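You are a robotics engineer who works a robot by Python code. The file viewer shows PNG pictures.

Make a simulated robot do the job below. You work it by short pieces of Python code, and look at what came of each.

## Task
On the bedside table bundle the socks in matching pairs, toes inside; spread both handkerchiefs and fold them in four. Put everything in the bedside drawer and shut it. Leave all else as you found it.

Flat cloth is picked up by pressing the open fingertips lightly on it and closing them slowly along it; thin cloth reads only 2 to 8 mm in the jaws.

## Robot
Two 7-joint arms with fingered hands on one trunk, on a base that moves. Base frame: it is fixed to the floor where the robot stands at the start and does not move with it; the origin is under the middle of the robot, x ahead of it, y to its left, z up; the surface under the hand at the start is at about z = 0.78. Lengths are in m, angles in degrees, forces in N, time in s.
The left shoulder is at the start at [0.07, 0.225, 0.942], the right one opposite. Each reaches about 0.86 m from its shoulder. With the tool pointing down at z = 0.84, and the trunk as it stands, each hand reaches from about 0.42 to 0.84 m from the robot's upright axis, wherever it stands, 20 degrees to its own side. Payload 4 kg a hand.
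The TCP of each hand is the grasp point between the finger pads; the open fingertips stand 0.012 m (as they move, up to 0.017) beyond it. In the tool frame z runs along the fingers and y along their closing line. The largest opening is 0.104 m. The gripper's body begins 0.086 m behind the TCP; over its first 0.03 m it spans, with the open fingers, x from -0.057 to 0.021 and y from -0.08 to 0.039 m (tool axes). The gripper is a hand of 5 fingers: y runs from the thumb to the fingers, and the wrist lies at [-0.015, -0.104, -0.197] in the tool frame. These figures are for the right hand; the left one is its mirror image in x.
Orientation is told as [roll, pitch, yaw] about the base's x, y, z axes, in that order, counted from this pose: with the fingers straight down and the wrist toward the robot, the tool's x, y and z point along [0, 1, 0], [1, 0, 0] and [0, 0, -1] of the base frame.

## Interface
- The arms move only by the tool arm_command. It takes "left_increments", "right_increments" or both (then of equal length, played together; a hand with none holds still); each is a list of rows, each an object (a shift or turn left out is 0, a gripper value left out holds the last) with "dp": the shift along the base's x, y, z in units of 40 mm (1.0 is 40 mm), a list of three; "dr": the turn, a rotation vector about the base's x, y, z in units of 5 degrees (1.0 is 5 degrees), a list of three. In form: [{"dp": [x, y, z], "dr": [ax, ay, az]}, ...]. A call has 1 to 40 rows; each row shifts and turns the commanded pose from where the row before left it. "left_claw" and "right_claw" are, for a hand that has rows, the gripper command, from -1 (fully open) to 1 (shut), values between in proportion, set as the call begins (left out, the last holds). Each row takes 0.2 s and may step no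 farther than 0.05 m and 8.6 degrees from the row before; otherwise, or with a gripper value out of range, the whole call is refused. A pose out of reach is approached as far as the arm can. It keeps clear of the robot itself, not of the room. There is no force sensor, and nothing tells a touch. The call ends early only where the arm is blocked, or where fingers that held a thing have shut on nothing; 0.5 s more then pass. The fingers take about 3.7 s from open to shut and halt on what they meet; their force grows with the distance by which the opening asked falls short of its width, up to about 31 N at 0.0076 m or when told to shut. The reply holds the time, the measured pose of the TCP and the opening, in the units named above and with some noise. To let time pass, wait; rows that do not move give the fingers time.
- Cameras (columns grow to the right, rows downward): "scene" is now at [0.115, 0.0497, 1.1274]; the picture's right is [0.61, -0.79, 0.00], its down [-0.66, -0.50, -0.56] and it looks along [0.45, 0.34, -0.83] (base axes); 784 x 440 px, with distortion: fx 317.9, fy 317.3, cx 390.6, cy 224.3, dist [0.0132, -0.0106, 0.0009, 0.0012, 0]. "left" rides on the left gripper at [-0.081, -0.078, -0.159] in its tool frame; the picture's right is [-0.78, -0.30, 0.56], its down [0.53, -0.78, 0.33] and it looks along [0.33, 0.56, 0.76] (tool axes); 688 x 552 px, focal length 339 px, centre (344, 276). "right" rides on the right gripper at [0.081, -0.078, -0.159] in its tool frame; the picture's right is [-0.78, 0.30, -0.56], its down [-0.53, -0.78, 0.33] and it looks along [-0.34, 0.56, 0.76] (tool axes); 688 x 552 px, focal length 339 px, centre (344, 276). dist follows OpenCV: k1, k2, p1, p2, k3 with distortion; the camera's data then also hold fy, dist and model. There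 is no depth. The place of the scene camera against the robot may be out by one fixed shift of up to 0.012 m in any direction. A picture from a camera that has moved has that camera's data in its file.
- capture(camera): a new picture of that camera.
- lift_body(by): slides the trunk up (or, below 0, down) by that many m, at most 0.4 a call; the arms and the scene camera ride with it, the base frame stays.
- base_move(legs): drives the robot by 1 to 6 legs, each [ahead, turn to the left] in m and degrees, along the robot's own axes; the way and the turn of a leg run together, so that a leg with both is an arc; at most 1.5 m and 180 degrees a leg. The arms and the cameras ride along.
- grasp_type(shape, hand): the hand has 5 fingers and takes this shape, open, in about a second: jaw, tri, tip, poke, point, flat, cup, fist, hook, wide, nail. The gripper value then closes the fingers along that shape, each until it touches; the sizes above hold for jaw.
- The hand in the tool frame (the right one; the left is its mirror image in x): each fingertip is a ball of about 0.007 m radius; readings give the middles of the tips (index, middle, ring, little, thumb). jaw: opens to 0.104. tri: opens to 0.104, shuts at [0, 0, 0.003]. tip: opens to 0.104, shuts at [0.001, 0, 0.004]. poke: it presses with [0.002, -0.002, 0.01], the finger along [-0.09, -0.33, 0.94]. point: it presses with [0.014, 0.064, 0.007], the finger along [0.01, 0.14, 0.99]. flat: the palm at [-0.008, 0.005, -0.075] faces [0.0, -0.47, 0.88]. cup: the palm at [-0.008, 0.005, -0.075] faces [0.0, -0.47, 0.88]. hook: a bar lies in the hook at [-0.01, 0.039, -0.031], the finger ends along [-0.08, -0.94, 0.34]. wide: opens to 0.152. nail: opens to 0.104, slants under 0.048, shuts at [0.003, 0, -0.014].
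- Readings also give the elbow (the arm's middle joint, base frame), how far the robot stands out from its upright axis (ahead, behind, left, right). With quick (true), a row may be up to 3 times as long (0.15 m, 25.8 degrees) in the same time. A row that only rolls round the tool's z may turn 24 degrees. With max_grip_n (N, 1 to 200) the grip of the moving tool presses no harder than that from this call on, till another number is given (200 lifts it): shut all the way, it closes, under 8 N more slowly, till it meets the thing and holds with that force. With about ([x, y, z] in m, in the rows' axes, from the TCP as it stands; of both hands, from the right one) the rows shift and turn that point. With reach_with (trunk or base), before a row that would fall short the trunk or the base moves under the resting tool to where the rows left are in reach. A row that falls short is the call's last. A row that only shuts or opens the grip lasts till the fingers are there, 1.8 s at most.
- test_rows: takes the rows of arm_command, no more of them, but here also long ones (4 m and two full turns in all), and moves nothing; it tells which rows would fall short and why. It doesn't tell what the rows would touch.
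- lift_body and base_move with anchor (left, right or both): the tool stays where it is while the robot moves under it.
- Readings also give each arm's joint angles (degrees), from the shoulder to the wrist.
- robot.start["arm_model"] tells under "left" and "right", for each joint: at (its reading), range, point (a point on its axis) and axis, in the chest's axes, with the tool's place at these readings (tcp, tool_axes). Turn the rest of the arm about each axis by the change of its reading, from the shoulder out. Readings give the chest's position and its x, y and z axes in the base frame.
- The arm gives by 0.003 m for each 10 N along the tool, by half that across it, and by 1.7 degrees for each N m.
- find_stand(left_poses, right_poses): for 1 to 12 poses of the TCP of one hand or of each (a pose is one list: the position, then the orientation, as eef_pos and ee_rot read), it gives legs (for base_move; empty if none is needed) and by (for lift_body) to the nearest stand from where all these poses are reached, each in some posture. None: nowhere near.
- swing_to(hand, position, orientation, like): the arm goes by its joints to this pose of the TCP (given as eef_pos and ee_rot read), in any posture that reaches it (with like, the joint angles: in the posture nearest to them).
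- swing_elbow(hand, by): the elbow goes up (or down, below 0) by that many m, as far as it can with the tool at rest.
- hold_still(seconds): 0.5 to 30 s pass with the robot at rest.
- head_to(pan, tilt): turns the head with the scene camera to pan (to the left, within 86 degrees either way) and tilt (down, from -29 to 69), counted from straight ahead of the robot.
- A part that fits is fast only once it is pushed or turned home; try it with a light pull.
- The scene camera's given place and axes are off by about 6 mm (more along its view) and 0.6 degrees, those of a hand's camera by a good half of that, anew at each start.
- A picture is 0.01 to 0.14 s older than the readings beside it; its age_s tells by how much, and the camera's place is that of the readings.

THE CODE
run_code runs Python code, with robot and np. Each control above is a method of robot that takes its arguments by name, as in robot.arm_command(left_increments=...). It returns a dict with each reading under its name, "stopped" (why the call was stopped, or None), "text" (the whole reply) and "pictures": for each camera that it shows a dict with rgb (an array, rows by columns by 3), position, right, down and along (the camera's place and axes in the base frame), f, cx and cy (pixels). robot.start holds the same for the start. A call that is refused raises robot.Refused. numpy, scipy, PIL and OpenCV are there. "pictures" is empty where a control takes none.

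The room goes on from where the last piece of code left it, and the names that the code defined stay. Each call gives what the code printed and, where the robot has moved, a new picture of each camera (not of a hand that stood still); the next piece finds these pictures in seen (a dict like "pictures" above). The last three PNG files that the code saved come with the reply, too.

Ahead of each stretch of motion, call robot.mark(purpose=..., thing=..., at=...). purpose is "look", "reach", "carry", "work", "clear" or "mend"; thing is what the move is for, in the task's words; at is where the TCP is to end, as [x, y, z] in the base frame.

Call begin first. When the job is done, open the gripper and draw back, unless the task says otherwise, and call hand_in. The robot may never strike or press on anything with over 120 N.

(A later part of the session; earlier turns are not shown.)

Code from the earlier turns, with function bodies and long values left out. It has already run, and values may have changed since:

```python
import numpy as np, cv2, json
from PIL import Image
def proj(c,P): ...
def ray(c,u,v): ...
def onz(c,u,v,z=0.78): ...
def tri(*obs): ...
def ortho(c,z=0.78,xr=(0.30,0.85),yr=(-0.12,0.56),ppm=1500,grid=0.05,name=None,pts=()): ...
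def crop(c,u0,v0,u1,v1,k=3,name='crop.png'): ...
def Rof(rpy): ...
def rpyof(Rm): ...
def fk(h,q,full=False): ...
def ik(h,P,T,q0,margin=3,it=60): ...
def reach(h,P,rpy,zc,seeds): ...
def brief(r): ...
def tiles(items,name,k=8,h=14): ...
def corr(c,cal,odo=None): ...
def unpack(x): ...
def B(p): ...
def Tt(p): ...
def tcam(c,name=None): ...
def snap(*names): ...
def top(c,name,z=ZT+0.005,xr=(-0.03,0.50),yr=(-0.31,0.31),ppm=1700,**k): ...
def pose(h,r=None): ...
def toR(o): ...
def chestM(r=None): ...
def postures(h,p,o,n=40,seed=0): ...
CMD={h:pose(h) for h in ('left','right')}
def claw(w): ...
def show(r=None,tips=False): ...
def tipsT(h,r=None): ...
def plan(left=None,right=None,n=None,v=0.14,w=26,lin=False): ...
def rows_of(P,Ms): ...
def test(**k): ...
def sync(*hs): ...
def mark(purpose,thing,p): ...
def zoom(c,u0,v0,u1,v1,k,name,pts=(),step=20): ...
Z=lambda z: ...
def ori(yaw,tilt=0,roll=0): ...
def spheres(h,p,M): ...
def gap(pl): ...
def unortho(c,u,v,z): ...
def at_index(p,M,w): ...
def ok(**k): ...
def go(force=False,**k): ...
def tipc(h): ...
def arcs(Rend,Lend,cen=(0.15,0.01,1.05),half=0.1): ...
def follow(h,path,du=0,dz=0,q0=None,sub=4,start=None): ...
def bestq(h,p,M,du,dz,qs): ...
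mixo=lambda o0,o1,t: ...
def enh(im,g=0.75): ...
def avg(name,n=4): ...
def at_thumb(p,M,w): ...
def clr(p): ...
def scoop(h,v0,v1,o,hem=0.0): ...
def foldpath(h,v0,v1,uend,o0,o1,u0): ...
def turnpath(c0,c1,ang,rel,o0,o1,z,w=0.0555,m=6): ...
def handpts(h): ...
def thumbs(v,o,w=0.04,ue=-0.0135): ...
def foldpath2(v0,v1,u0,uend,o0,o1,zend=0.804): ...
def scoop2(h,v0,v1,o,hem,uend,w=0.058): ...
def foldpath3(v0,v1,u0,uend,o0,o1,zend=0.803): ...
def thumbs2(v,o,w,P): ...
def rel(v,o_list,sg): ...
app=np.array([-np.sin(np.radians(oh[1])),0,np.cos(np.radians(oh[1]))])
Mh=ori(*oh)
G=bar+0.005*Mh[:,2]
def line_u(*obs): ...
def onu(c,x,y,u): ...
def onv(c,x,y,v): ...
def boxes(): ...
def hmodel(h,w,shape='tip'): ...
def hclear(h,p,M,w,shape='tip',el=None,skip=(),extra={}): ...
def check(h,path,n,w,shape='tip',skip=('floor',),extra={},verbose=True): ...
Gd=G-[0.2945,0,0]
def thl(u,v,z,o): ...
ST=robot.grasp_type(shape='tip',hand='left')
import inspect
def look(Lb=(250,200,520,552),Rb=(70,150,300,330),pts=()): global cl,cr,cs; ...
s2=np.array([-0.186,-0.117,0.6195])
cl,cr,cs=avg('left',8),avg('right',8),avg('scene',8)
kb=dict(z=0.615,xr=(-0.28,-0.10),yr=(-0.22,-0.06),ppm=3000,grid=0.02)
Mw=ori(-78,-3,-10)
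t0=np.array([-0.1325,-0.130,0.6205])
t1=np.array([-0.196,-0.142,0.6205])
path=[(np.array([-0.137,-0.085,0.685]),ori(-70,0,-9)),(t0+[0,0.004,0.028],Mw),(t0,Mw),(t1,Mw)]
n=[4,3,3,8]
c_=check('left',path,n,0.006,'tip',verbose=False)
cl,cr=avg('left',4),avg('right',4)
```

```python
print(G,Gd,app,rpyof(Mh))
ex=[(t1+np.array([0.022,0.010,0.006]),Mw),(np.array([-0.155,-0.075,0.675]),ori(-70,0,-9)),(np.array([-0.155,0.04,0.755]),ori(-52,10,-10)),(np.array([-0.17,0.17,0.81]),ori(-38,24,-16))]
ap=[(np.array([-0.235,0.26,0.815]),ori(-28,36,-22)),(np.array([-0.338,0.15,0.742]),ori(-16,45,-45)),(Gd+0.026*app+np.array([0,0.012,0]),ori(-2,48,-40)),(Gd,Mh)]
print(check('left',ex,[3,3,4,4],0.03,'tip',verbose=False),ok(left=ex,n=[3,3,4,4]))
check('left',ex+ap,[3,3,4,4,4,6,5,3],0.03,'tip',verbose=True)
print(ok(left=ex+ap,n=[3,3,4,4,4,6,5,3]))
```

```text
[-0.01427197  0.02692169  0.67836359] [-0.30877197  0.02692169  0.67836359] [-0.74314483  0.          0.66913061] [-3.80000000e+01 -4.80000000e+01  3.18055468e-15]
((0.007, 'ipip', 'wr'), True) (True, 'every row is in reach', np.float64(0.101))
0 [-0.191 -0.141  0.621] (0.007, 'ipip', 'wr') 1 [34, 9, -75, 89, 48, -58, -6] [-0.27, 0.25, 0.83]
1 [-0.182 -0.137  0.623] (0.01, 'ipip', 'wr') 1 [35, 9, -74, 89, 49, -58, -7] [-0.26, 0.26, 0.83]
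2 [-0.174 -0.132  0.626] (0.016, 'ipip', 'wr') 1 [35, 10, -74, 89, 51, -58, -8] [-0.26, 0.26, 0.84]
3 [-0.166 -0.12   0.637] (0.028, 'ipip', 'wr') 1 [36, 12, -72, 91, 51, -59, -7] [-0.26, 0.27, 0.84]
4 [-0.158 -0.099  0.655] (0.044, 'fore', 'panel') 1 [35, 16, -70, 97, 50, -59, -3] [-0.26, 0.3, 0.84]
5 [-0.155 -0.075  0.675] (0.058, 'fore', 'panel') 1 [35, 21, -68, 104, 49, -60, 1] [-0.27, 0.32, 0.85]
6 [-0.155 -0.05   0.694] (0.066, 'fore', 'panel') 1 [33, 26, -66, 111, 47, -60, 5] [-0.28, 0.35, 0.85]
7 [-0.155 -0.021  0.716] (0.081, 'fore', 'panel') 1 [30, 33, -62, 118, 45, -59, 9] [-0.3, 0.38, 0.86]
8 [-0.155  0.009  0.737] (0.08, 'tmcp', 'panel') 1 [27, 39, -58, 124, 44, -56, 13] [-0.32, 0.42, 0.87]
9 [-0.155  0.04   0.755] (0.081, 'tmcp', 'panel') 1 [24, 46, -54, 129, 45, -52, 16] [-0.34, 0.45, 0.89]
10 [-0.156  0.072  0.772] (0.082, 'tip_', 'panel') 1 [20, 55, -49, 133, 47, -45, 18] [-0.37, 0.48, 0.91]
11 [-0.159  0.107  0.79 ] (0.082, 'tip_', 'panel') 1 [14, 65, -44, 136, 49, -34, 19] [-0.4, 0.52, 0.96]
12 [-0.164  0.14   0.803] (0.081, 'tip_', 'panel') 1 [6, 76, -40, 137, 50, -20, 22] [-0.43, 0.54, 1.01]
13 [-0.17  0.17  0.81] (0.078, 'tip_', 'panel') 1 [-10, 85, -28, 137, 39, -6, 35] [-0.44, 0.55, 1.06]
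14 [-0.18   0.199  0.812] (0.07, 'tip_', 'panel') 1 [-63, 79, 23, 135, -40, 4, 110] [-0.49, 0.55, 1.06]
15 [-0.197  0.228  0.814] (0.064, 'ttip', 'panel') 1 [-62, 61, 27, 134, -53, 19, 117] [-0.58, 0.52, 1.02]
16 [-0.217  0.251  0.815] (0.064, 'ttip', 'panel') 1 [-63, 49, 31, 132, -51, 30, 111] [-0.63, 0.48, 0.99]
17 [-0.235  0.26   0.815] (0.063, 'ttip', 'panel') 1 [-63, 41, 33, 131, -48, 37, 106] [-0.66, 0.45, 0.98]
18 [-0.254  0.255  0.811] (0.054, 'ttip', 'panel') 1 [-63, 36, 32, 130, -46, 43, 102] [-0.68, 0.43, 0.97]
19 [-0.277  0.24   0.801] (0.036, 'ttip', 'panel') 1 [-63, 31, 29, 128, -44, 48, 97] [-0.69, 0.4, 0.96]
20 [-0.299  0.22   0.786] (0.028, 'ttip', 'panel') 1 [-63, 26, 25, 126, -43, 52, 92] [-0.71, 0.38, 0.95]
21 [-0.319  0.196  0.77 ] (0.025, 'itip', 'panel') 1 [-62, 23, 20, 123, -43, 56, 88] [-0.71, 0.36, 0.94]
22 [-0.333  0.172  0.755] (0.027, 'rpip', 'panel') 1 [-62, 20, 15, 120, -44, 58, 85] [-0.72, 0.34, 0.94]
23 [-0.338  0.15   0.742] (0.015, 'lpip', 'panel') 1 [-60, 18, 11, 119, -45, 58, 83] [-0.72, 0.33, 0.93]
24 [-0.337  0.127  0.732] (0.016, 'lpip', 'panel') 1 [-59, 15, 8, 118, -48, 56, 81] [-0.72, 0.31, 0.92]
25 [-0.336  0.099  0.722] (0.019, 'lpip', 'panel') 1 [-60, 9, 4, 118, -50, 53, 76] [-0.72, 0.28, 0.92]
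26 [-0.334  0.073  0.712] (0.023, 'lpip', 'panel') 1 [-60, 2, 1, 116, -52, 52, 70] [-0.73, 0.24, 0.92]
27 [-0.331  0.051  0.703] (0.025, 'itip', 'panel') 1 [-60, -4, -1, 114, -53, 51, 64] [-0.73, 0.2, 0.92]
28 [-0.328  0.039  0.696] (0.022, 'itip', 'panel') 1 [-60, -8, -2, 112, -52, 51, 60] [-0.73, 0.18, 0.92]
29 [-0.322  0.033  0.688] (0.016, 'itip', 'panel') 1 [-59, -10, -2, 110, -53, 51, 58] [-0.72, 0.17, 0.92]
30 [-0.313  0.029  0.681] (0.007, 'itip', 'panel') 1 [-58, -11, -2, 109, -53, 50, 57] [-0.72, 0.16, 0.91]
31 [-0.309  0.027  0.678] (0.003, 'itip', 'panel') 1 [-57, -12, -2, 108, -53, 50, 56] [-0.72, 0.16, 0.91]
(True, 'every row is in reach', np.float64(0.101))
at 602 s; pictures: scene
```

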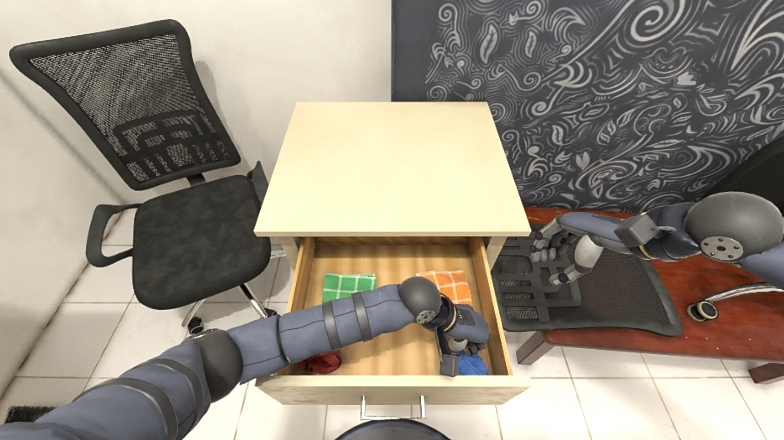

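```python
mark('clear','blue socks',ex[2][0])
go(left=ex[:3],n=[3,3,4],lw=0.027,grip=200)
cl,cr,cs=avg('left',8),avg('right',8),avg('scene',8)
for c in (cl,cr,cs): c['rgb']=enh(c['rgb'],0.65)
zoom(cr,0,110,330,500,3,'r.png')
zoom(cs,270,230,520,390,6,'s.png')
Image.fromarray(np.hstack([top(cs,None,**kb),top(cr,None,**kb),top(cl,None,**kb)])).save('t.png')
```

```text
t=604.4 stopped=None chest z=1.1009
 left: p=[-0.1555, 0.0395, 0.7568] rpy=[-10.0, -10.0, -51.8] err_mm=[-0.5, -0.5, 1.8] 0.2deg w=0.0259 q=[23, 46, -53, 129, 45, -53, 16] el=[-0.35, 0.45, 0.88]
 right: p=[-0.1203, -0.2498, 0.8397] rpy=[18.1, 5.0, 15.1] err_mm=[-0.3, 0.2, -0.3] 0.1deg w=0.0318 q=[39, 83, -51, 130, -106, 49, -141] el=[-0.42, -0.55, 1.06]
at 604 s; pictures: scene, left, r.png, s.png, t.png
```

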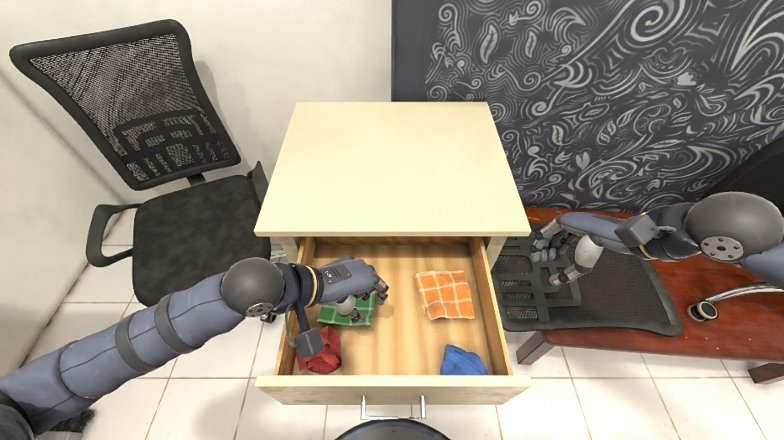

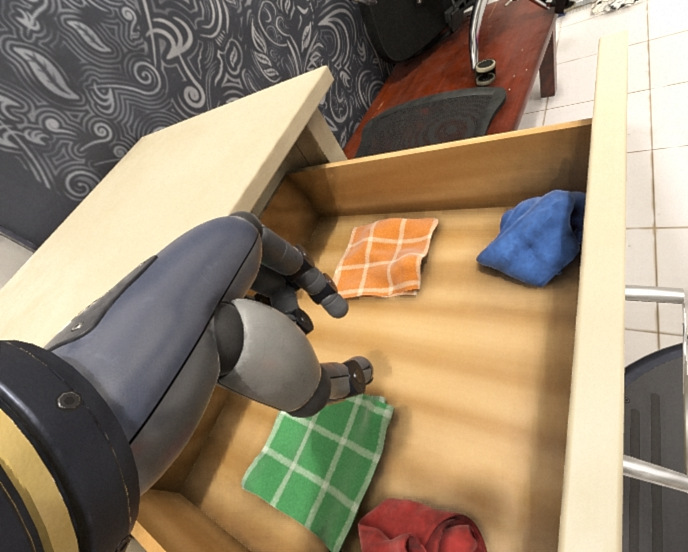

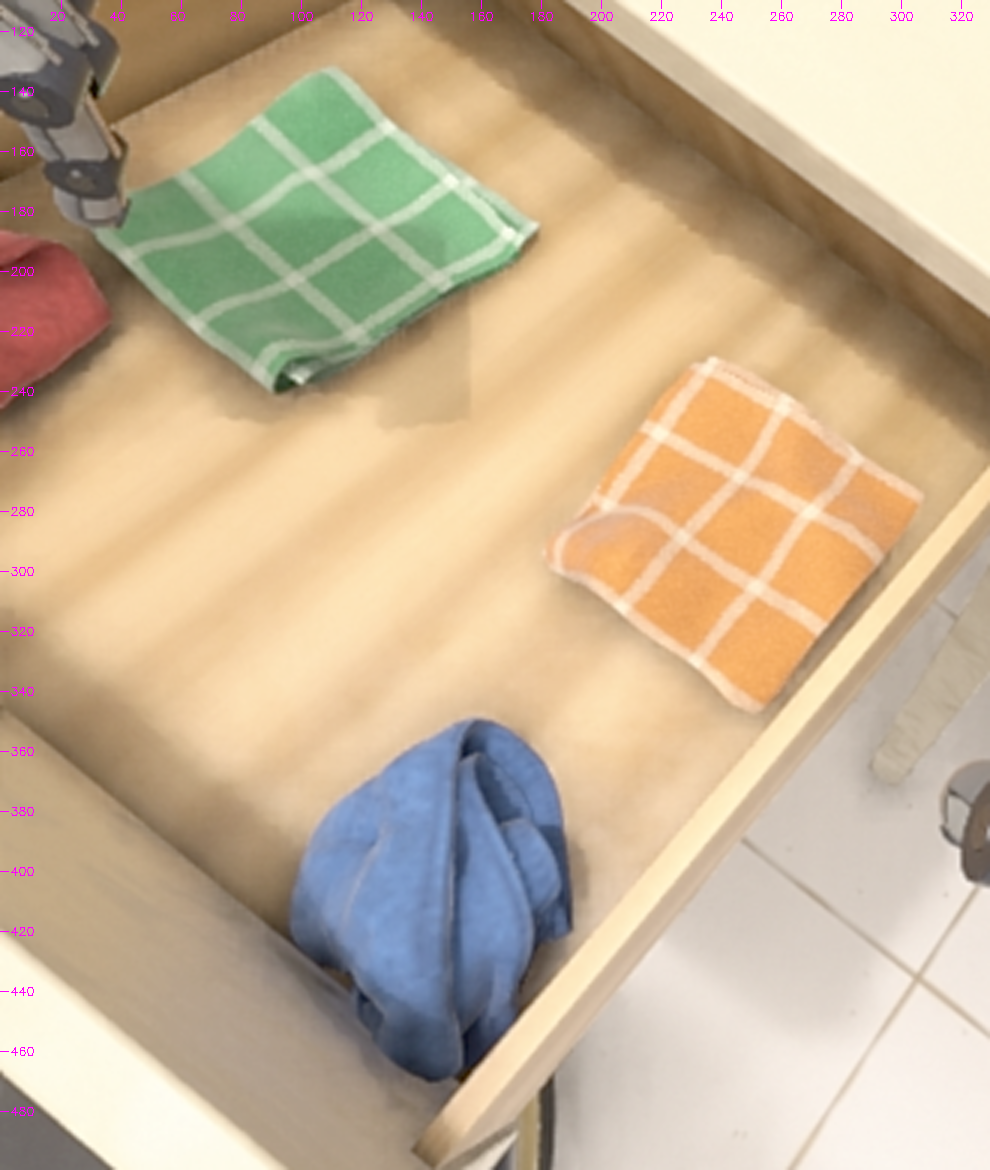

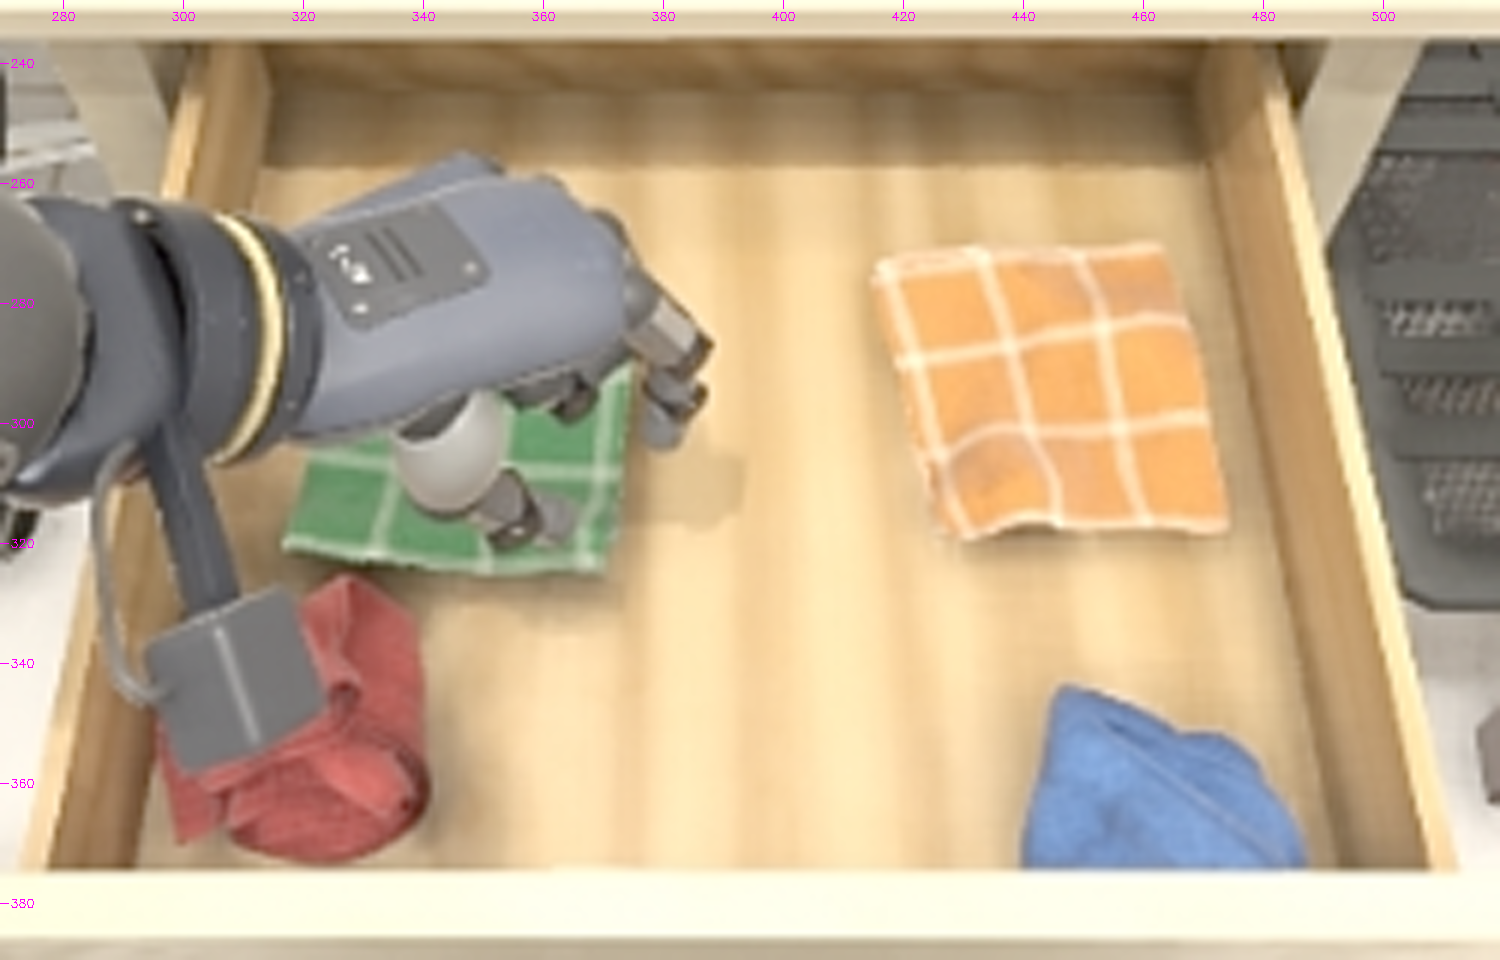

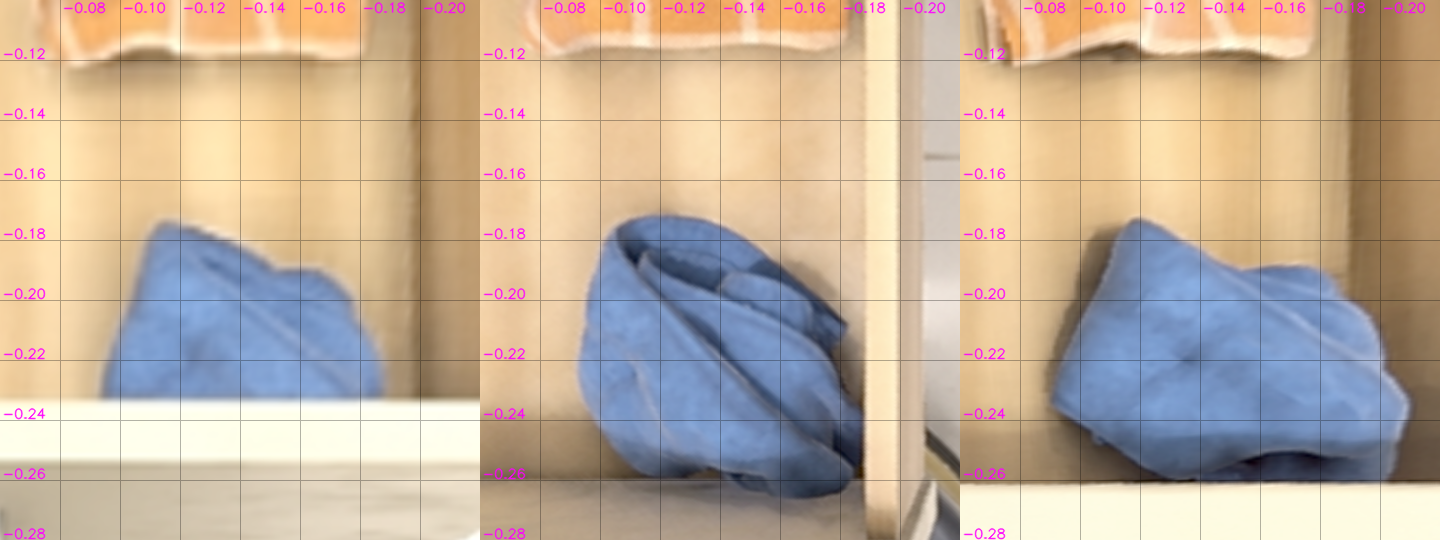

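```python
path=[ex[3]]+ap[:3]; n=[5,5,6,5]
c_=check('left',path,n,0.03,'tip',verbose=False); print(c_,ok(left=path,n=n))
assert c_[0][0]>0.008
mark('reach','drawer handle',Gd)
go(left=path,n=n,tips=True)
cl,cs=avg('left',4),avg('scene',4)
bar=[np.array([-0.3115,v,0.681]) for v in (-0.052,0.0,0.027,0.052)]
zoom(cl,150,130,600,500,2,'l.png',bar+[Gd])
zoom(cs,270,230,540,440,4,'s.png',bar)
```

```text
((0.015, 'lpip', 'panel'), False) (True, 'every row is in reach', np.float64(0.231))
t=609.7 stopped=None chest z=1.1006
 left: p=[-0.3281, 0.0378, 0.6963] rpy=[-39.9, -47.8, -2.0] err_mm=[0.0, -1.1, 0.5] 0.2deg w=0.0259 q=[-60, -2, -6, 112, 134, -46, -126] el=[-0.73, 0.21, 0.92]
    tips [[0.0001, 0.0211, 0.0041], [0.0084, -0.0047, -0.047], [0.0249, -0.0064, -0.0563], [0.0359, -0.009, -0.062], [0.0005, -0.0213, 0.0034]] low z [0.7028, 0.7064, 0.7028, 0.6991, 0.6716]
 right: p=[-0.1203, -0.2499, 0.8397] rpy=[18.1, 5.0, 15.1] err_mm=[-0.3, 0.1, -0.3] 0.1deg w=0.0318 q=[39, 83, -51, 130, -106, 49, -141] el=[-0.42, -0.55, 1.06]
    tips [[0.0063, 0.0236, 0.0042], [-0.01, 0.0231, 0.0038], [-0.027, 0.0239, 0.0], [-0.0423, 0.0251, -0.0121], [-0.0001, -0.0232, 0.003]] low z [0.8286, 0.824, 0.8223, 0.8289, 0.8319]
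at 610 s; pictures: scene, left, l.png, s.png
```

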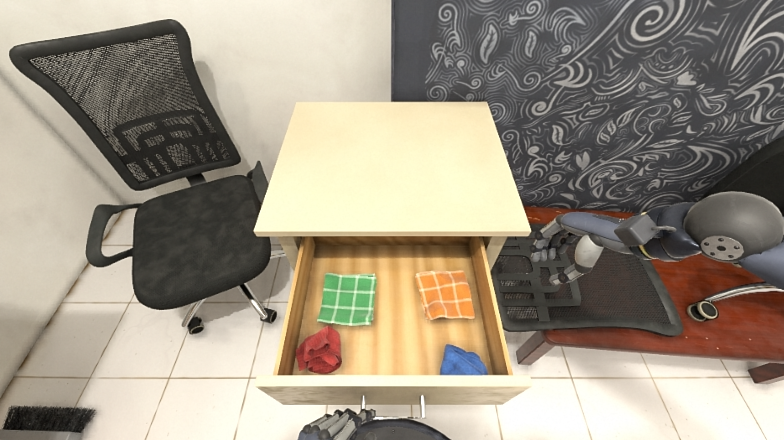

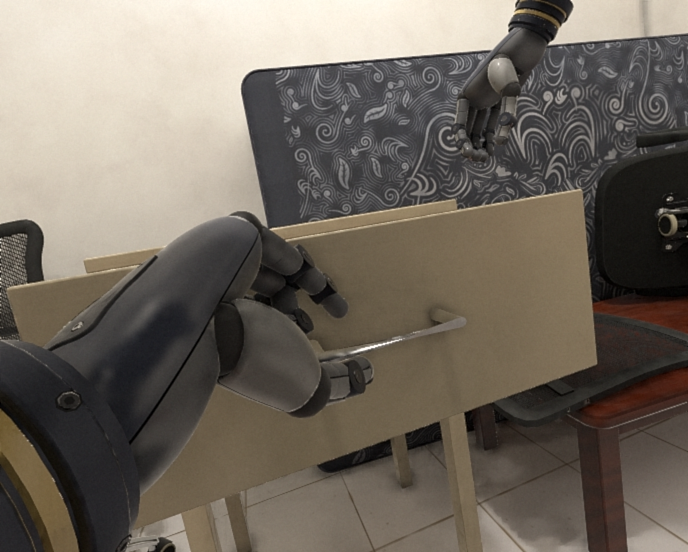

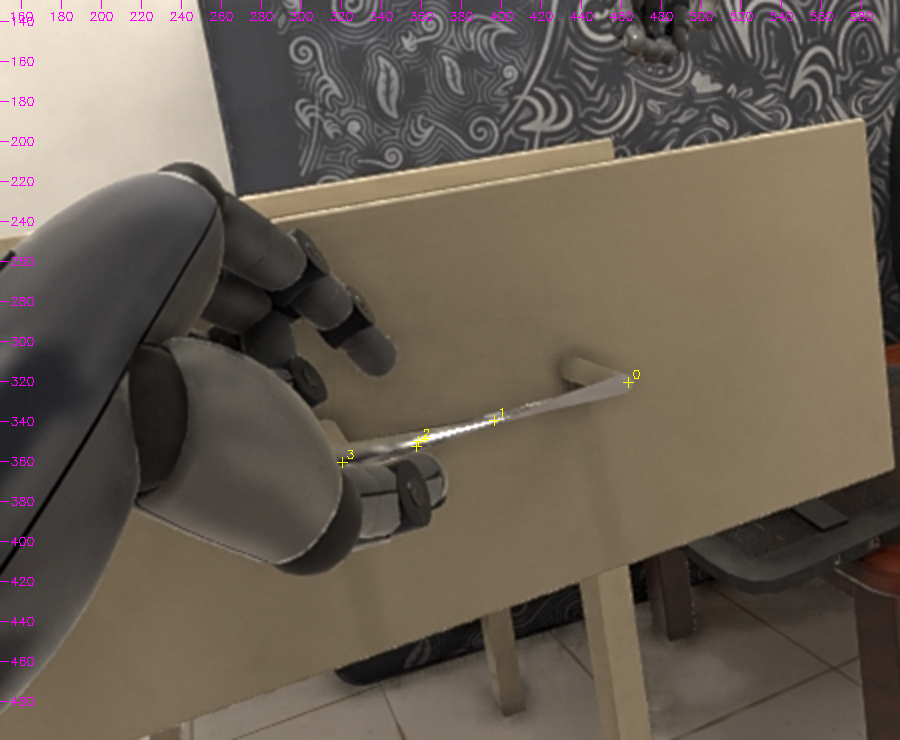

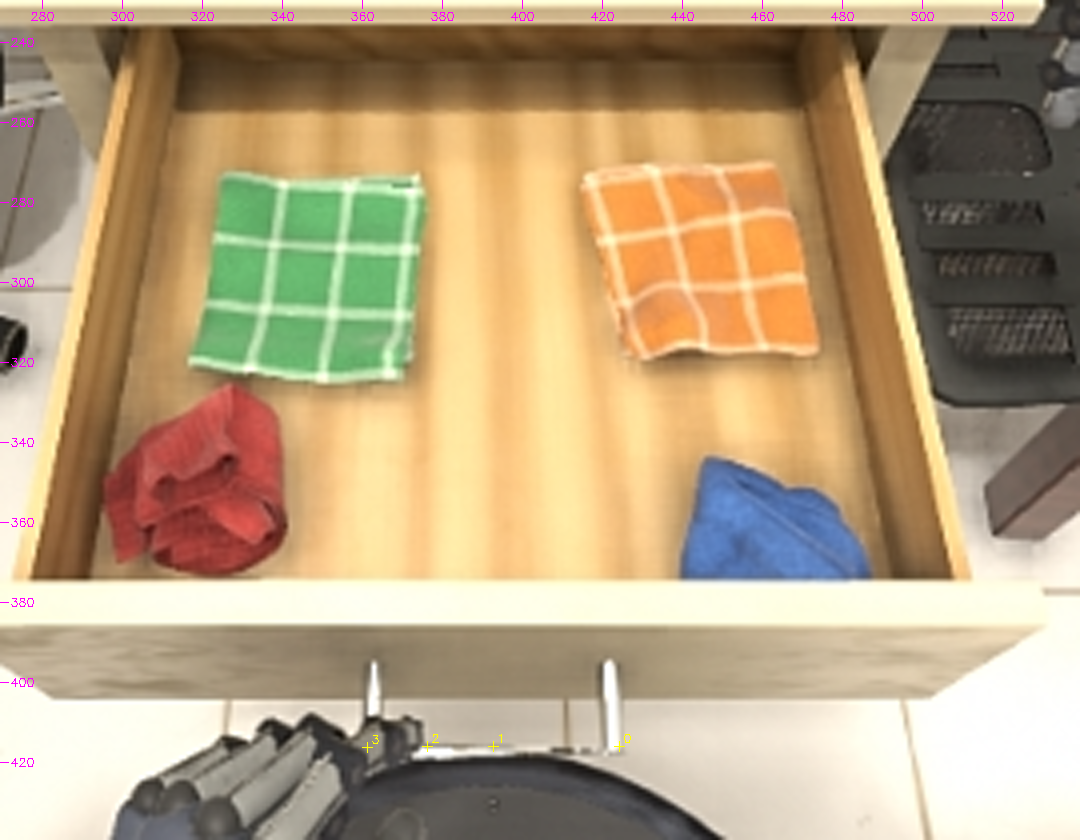

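```python
path=[(Gd,Mh),(G,Mh)]
print(ok(left=path,n=[3,24])); print(follow('left',[(Gd,Mh)]+[(Gd+(G-Gd)*t,Mh) for t in np.linspace(0.2,1,5)]))
g,t,m=ok(left=path,n=[3,24]); assert g
go(left=[(Gd,Mh)],n=[3])
go(left=[(Gd,Mh)],n=[5],lw=0.0,grip=20,tips=True)
cl=avg('left',3); zoom(cl,200,200,520,460,3,'l.png')
```

```text
(True, 'every row is in reach', np.float64(0.28))
[(True, [-57, -6, -6, 108, 134, -45, -129], [-0.72, 0.19, 0.91]), (True, [-48, -4, -8, 108, 132, -37, -123], [-0.69, 0.2, 0.87]), (True, [-39, -2, -9, 106, 130, -30, -117], [-0.65, 0.21, 0.83]), (True, [-29, 0, -11, 103, 128, -24, -111], [-0.6, 0.22, 0.8]), (True, [-19, 2, -13, 97, 128, -20, -107], [-0.54, 0.23, 0.78]), (True, [-9, 3, -14, 89, 128, -19, -104], [-0.48, 0.24, 0.77])]
t=610.5 stopped=None chest z=1.1003
 left: p=[-0.3092, 0.0259, 0.6794] rpy=[-38.3, -47.8, 0.4] err_mm=[-0.4, -1.0, 1.0] 0.3deg w=0.0259 q=[-56, -2, -10, 108, 141, -42, -134] el=[-0.72, 0.21, 0.9]
 right: p=[-0.1204, -0.25, 0.8394] rpy=[18.1, 5.0, 15.1] err_mm=[-0.4, 0.0, -0.6] 0.1deg w=0.0318 q=[39, 83, -51, 130, -106, 49, -141] el=[-0.42, -0.55, 1.06]
t=613.2 stopped=None chest z=1.1003
 left: p=[-0.3069, 0.0257, 0.6765] rpy=[-38.0, -47.7, 0.4] err_mm=[1.9, -1.2, -1.9] 0.5deg w=0.0035 q=[-56, -2, -10, 108, 141, -42, -134] el=[-0.72, 0.21, 0.9]
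    tips [[-0.0022, 0.0025, 0.003], [0.0087, -0.0033, -0.0579], [0.0249, -0.0058, -0.064], [0.036, -0.0062, -0.0699], [0.0, -0.0077, 0.0014]] low z [0.6707, 0.6942, 0.6888, 0.6871, 0.6631]
 right: p=[-0.1196, -0.2499, 0.8395] rpy=[18.1, 5.0, 15.1] err_mm=[0.4, 0.1, -0.5] 0.1deg w=0.0318 q=[39, 83, -51, 130, -106, 49, -141] el=[-0.42, -0.55, 1.06]
    tips [[0.0063, 0.0236, 0.0042], [-0.01, 0.0231, 0.0038], [-0.027, 0.0239, 0.0], [-0.0423, 0.0251, -0.0121], [-0.0001, -0.0232, 0.003]] low z [0.8284, 0.8238, 0.8221, 0.8287, 0.8317]
at 613 s; pictures: scene, left, l.png
```

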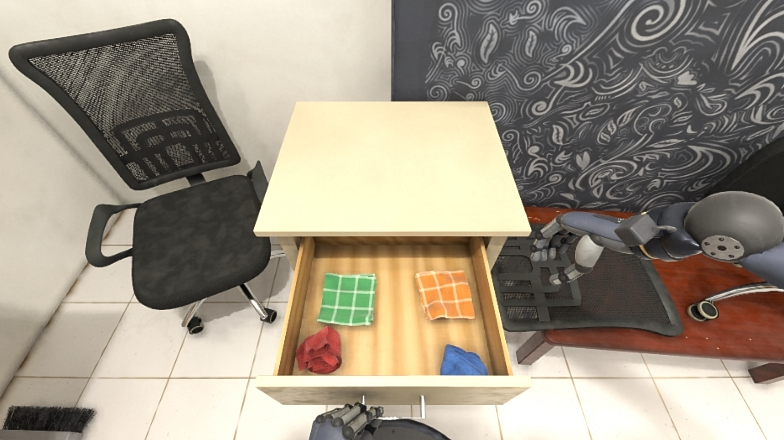

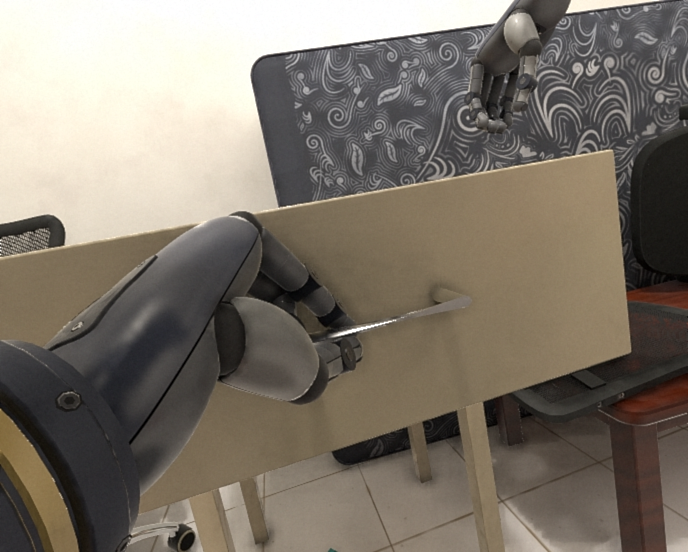

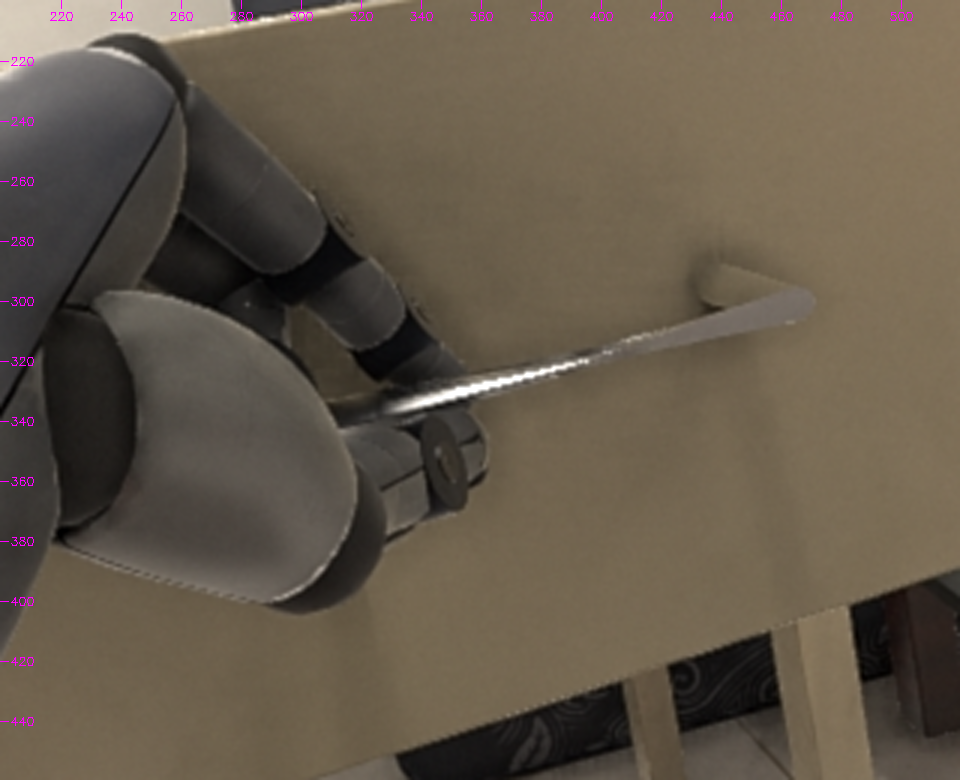

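```python
mark('work','drawer: shut it',G)
go(left=[(G-np.array([0.010,0,0]),Mh)],n=[26],tips=True)
cl,cs,cr=avg('left',3),avg('scene',3),avg('right',3); zoom(cl,150,100,640,500,2,'l.png'); zoom(cs,240,200,550,330,4,'s.png')
```

```text
t=618.8 stopped=None chest z=1.1002
 left: p=[-0.03, 0.026, 0.6758] rpy=[-38.4, -48.3, 1.3] err_mm=[-5.7, -0.9, -2.6] 1.1deg w=0.0164 q=[-11, 4, -16, 91, 136, -18, -112] el=[-0.5, 0.24, 0.77]
    tips [[-0.0019, -0.0038, -0.0031], [0.0073, -0.0032, -0.0599], [0.0253, -0.0042, -0.0671], [0.0366, -0.0052, -0.0706], [0.003, -0.0111, -0.0018]] low z [0.6684, 0.6946, 0.6902, 0.6866, 0.6602]
 right: p=[-0.1208, -0.2497, 0.84] rpy=[18.1, 5.0, 15.1] err_mm=[-0.8, 0.3, -0.0] 0.1deg w=0.0318 q=[39, 83, -51, 130, -106, 49, -141] el=[-0.42, -0.55, 1.06]
    tips [[0.0063, 0.0236, 0.0042], [-0.01, 0.0231, 0.0038], [-0.027, 0.0239, 0.0], [-0.0423, 0.0251, -0.0121], [-0.0001, -0.0232, 0.003]] low z [0.8289, 0.8243, 0.8226, 0.8292, 0.8322]
at 619 s; pictures: scene, left, l.png, s.png
```

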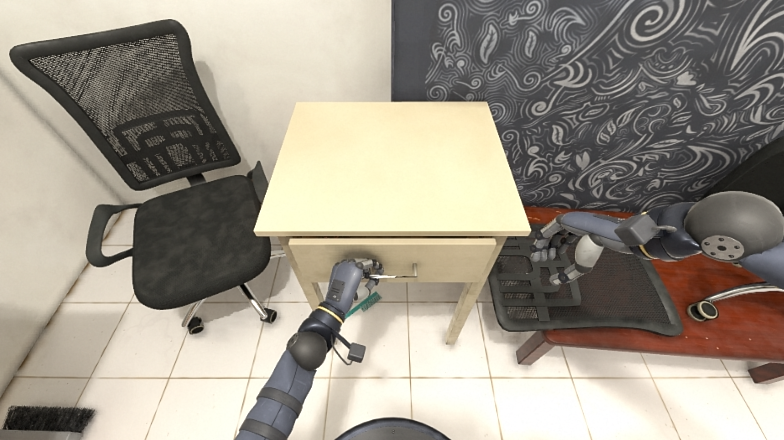

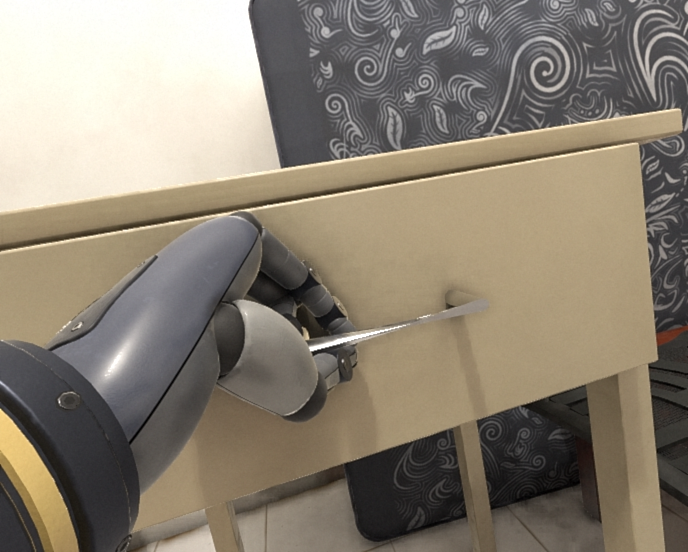

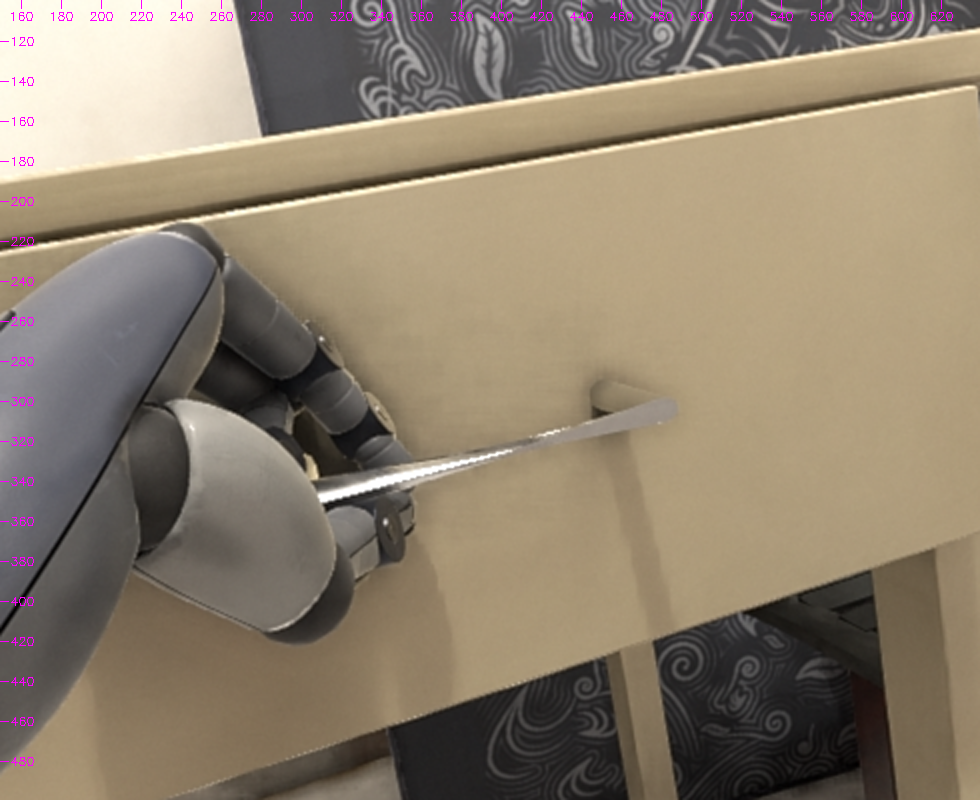

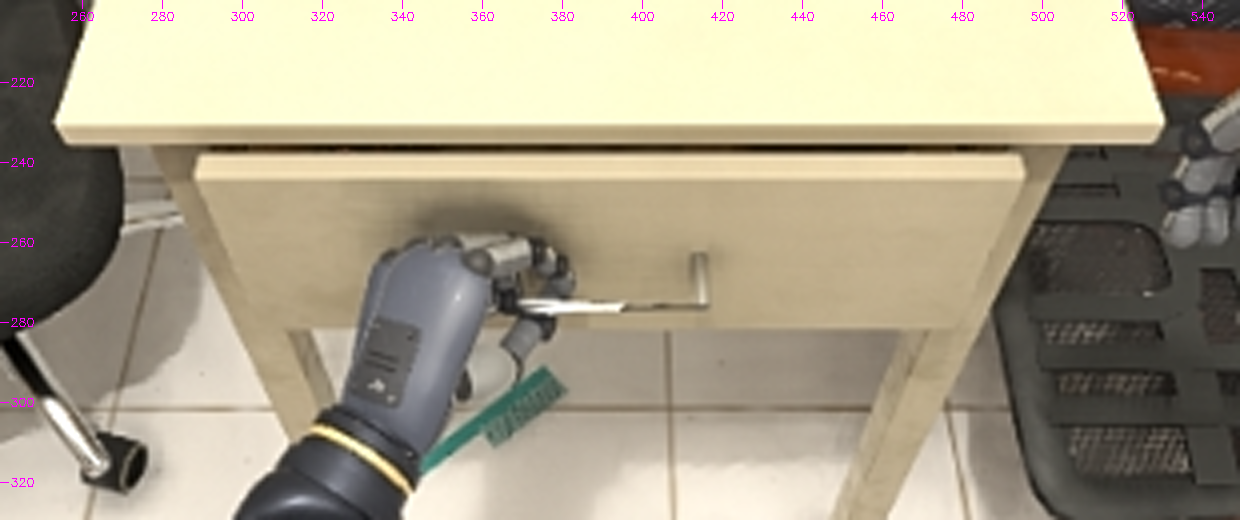

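```python
print('panel top front edge',onz(cs,400,244.5,0.759) if 0 else None)
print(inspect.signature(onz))
for nm,obs in [('bar right end',[(cl,486,304),(cs,416,275.5)]),('post foot',[(cl,449,296),(cs,414.5,263.5)]),('panel top right',[(cl,638,143),(cs,496,244.5)]),('panel bottom right',[(cl,657,358),(cs,478,281.5)]),('slab top right',[(cl,680,109),(cs,530,230.5)])]:
    print(nm,tri(*obs))
print(tipsT('left'))
N,A=hmodel('left',0.005,'tip'); p,M=pose('left'); P=p+A[:,:3]@M.T
print(sorted([(round(float(x[0]+r),4),n_,x.round(3).tolist()) for n_,x,r in zip(N,P,A[:,3])],reverse=True)[:8])
print(ST['text'][:1500])
Image.fromarray(enh(cr['rgb'])).resize((1032,828)).save('r.png')
```

```text
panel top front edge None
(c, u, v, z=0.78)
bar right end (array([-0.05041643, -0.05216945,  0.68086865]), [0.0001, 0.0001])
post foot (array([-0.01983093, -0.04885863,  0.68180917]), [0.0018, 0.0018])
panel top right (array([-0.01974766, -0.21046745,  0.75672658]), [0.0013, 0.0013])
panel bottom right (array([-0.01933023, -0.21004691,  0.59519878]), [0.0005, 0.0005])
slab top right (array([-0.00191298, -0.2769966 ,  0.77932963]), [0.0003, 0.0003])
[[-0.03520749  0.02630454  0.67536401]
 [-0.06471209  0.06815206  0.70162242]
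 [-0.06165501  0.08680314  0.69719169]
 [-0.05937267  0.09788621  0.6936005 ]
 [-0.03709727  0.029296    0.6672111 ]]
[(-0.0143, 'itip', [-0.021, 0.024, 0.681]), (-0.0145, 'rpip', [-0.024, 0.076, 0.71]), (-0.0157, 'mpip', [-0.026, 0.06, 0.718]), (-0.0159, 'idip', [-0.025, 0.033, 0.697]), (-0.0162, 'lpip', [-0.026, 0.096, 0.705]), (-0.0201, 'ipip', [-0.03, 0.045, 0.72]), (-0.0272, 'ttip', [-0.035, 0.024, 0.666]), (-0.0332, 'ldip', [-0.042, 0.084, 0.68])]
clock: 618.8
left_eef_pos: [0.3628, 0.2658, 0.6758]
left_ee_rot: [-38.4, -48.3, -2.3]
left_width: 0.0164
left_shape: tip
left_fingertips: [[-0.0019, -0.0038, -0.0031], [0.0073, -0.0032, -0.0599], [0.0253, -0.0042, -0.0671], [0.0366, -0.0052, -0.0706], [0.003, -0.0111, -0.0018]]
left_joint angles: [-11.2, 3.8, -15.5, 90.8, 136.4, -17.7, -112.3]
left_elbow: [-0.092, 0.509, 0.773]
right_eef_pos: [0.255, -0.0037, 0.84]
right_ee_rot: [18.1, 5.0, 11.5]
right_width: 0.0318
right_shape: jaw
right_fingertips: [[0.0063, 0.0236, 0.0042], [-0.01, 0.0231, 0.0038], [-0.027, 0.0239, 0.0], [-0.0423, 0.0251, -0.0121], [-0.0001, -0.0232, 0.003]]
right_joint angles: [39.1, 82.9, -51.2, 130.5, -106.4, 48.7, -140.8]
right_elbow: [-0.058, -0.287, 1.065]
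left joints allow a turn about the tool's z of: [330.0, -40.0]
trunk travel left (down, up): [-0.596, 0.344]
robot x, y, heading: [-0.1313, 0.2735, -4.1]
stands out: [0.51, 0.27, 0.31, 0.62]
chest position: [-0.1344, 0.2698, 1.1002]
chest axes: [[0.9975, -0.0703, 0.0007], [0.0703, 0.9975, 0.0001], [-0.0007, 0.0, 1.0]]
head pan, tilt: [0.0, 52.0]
at 619 s; pictures: r.png
```

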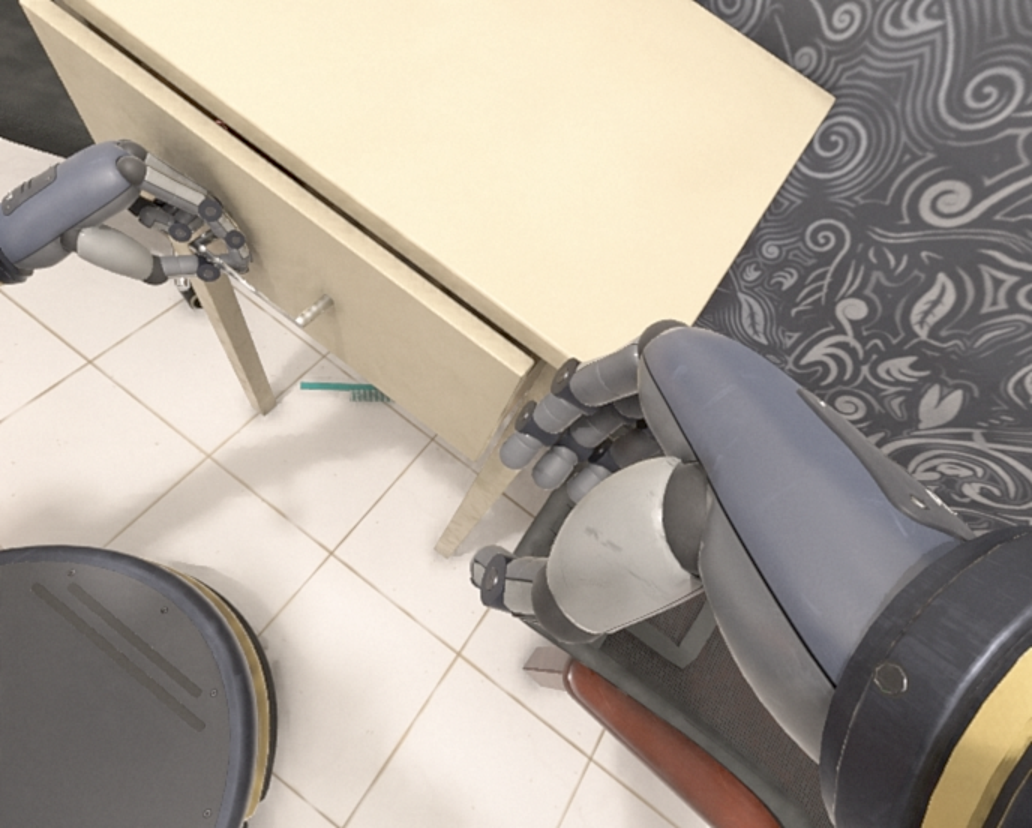

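```python
p,M=pose('left')
cz=hclear('left',p+[0.035,0,0],M,0.005,'tip',None,('floor','panel','wl','wr')); print(cz, boxes().keys())
assert cz[0]>0.003
def face():
    c=avg('scene',4); g=cv2.GaussianBlur(c['rgb'][:,430:470].astype(float).sum(2).mean(1)[:,None],(1,3),0)[:,0]
    r0,r1=268,290; d=np.abs(np.diff(g[r0:r1])); i=d.argmax(); w_=d[max(i-1,0):i+2]; v=r0+0.5+np.dot(w_,np.arange(max(i-1,0),max(i-1,0)+len(w_)))/w_.sum()
    return c,round(v,2),onz(c,450,v,0.595).round(4)
print(face()[1:])
tgt=CMD['left'][0]+np.array([0.020,0,0])
mark('work','drawer: shut it',tgt+[0.013,0,0])
go(left=[(tgt,Mh)],n=[5])
cs,v,pf=face(); print(v,pf); zoom(cs,240,200,550,330,4,'s.png')
```

```text
(0.018, 'mmcp', 'slab') dict_keys(['slab', 'panel', 'wl', 'wr', 'floor', 'legl', 'legr', 'sidel', 'sider'])
(np.float64(281.7), array([-0.0204, -0.1422,  0.595 ]))
t=623.0 stopped=None chest z=1.1007
 left: p=[-0.0097, 0.0259, 0.6758] rpy=[-38.3, -48.3, 1.3] err_mm=[-5.5, -1.0, -2.6] 1.1deg w=0.0157 q=[-8, 4, -16, 88, 139, -17, -113] el=[-0.48, 0.24, 0.77]
 right: p=[-0.1208, -0.2498, 0.8399] rpy=[18.1, 5.0, 15.1] err_mm=[-0.8, 0.2, -0.1] 0.1deg w=0.0318 q=[39, 83, -51, 130, -106, 49, -141] el=[-0.42, -0.55, 1.06]
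274.7 [-0.0008 -0.1445  0.595 ]
at 623 s; pictures: scene, left, s.png
```

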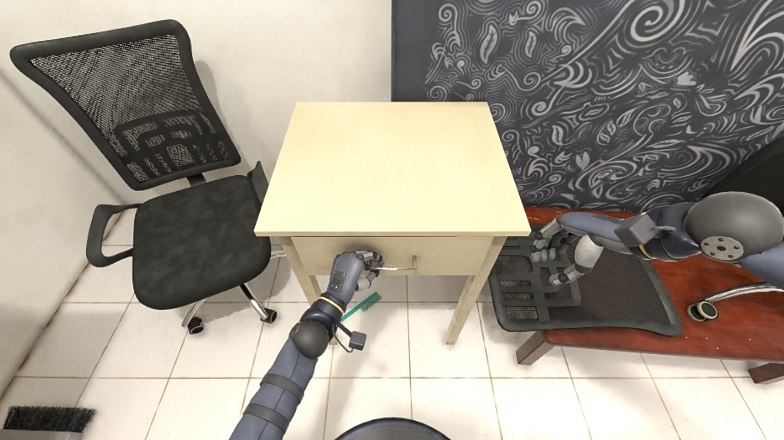

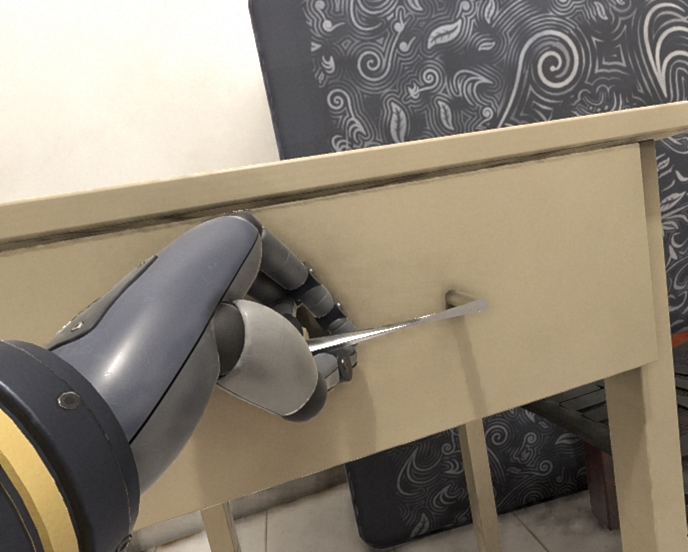

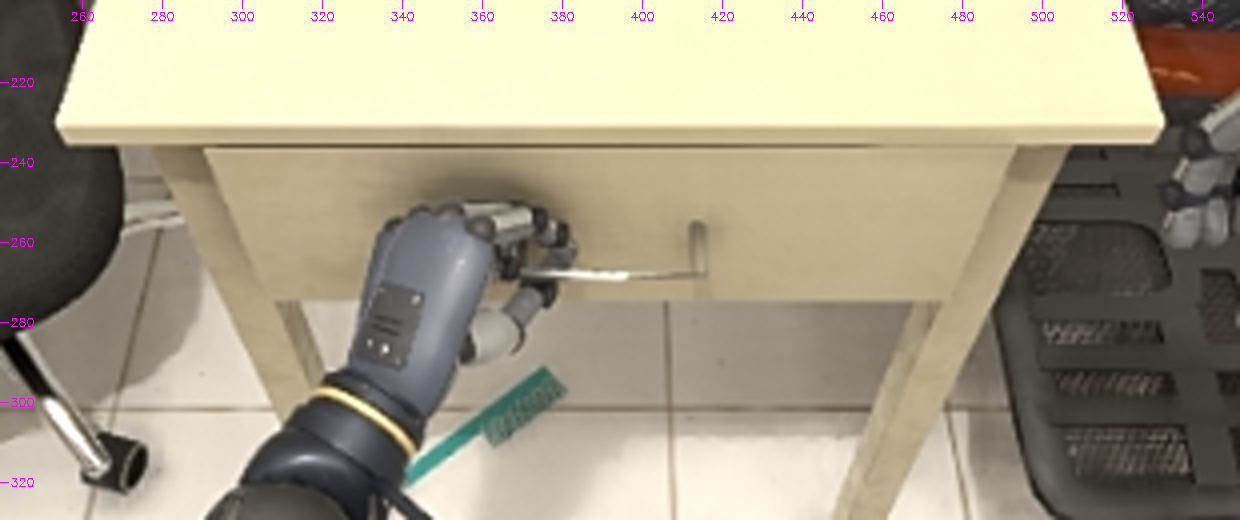

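```python
tgt=CMD['left'][0]+np.array([0.0155,0,0])
mark('work','drawer: shut it',tgt)
go(left=[(tgt,Mh)],n=[5])
def face2():
    c=avg('scene',6); g=c['rgb'][:,430:465].astype(float).sum(2).mean(1)
    r0,r1=262,282; d=np.abs(np.diff(g[r0:r1])); i=d.argmax(); w_=d[i-1:i+2]; v=r0+0.5+np.dot(w_,np.arange(i-1,i+2))/w_.sum()
    return c,round(v,2),onz(c,450,v,0.595).round(4)
cs,v,pf=face2(); print(v,pf); zoom(cs,240,200,550,330,4,'s.png')
cl=avg('left',4); zoom(cl,400,90,688,440,3,'l.png')
```

```text
t=624.7 stopped=None chest z=1.1007
 left: p=[0.0055, 0.026, 0.6758] rpy=[-38.3, -48.3, 1.3] err_mm=[-5.7, -0.9, -2.6] 1.1deg w=0.0157 q=[-5, 4, -16, 86, 138, -17, -112] el=[-0.46, 0.24, 0.77]
 right: p=[-0.1209, -0.2497, 0.8401] rpy=[18.1, 5.0, 15.1] err_mm=[-0.9, 0.3, 0.1] 0.1deg w=0.0318 q=[39, 83, -51, 130, -106, 49, -141] el=[-0.42, -0.55, 1.06]
269.44 [ 0.014  -0.1462  0.595 ]
at 626 s; pictures: scene, left, s.png, l.png
```

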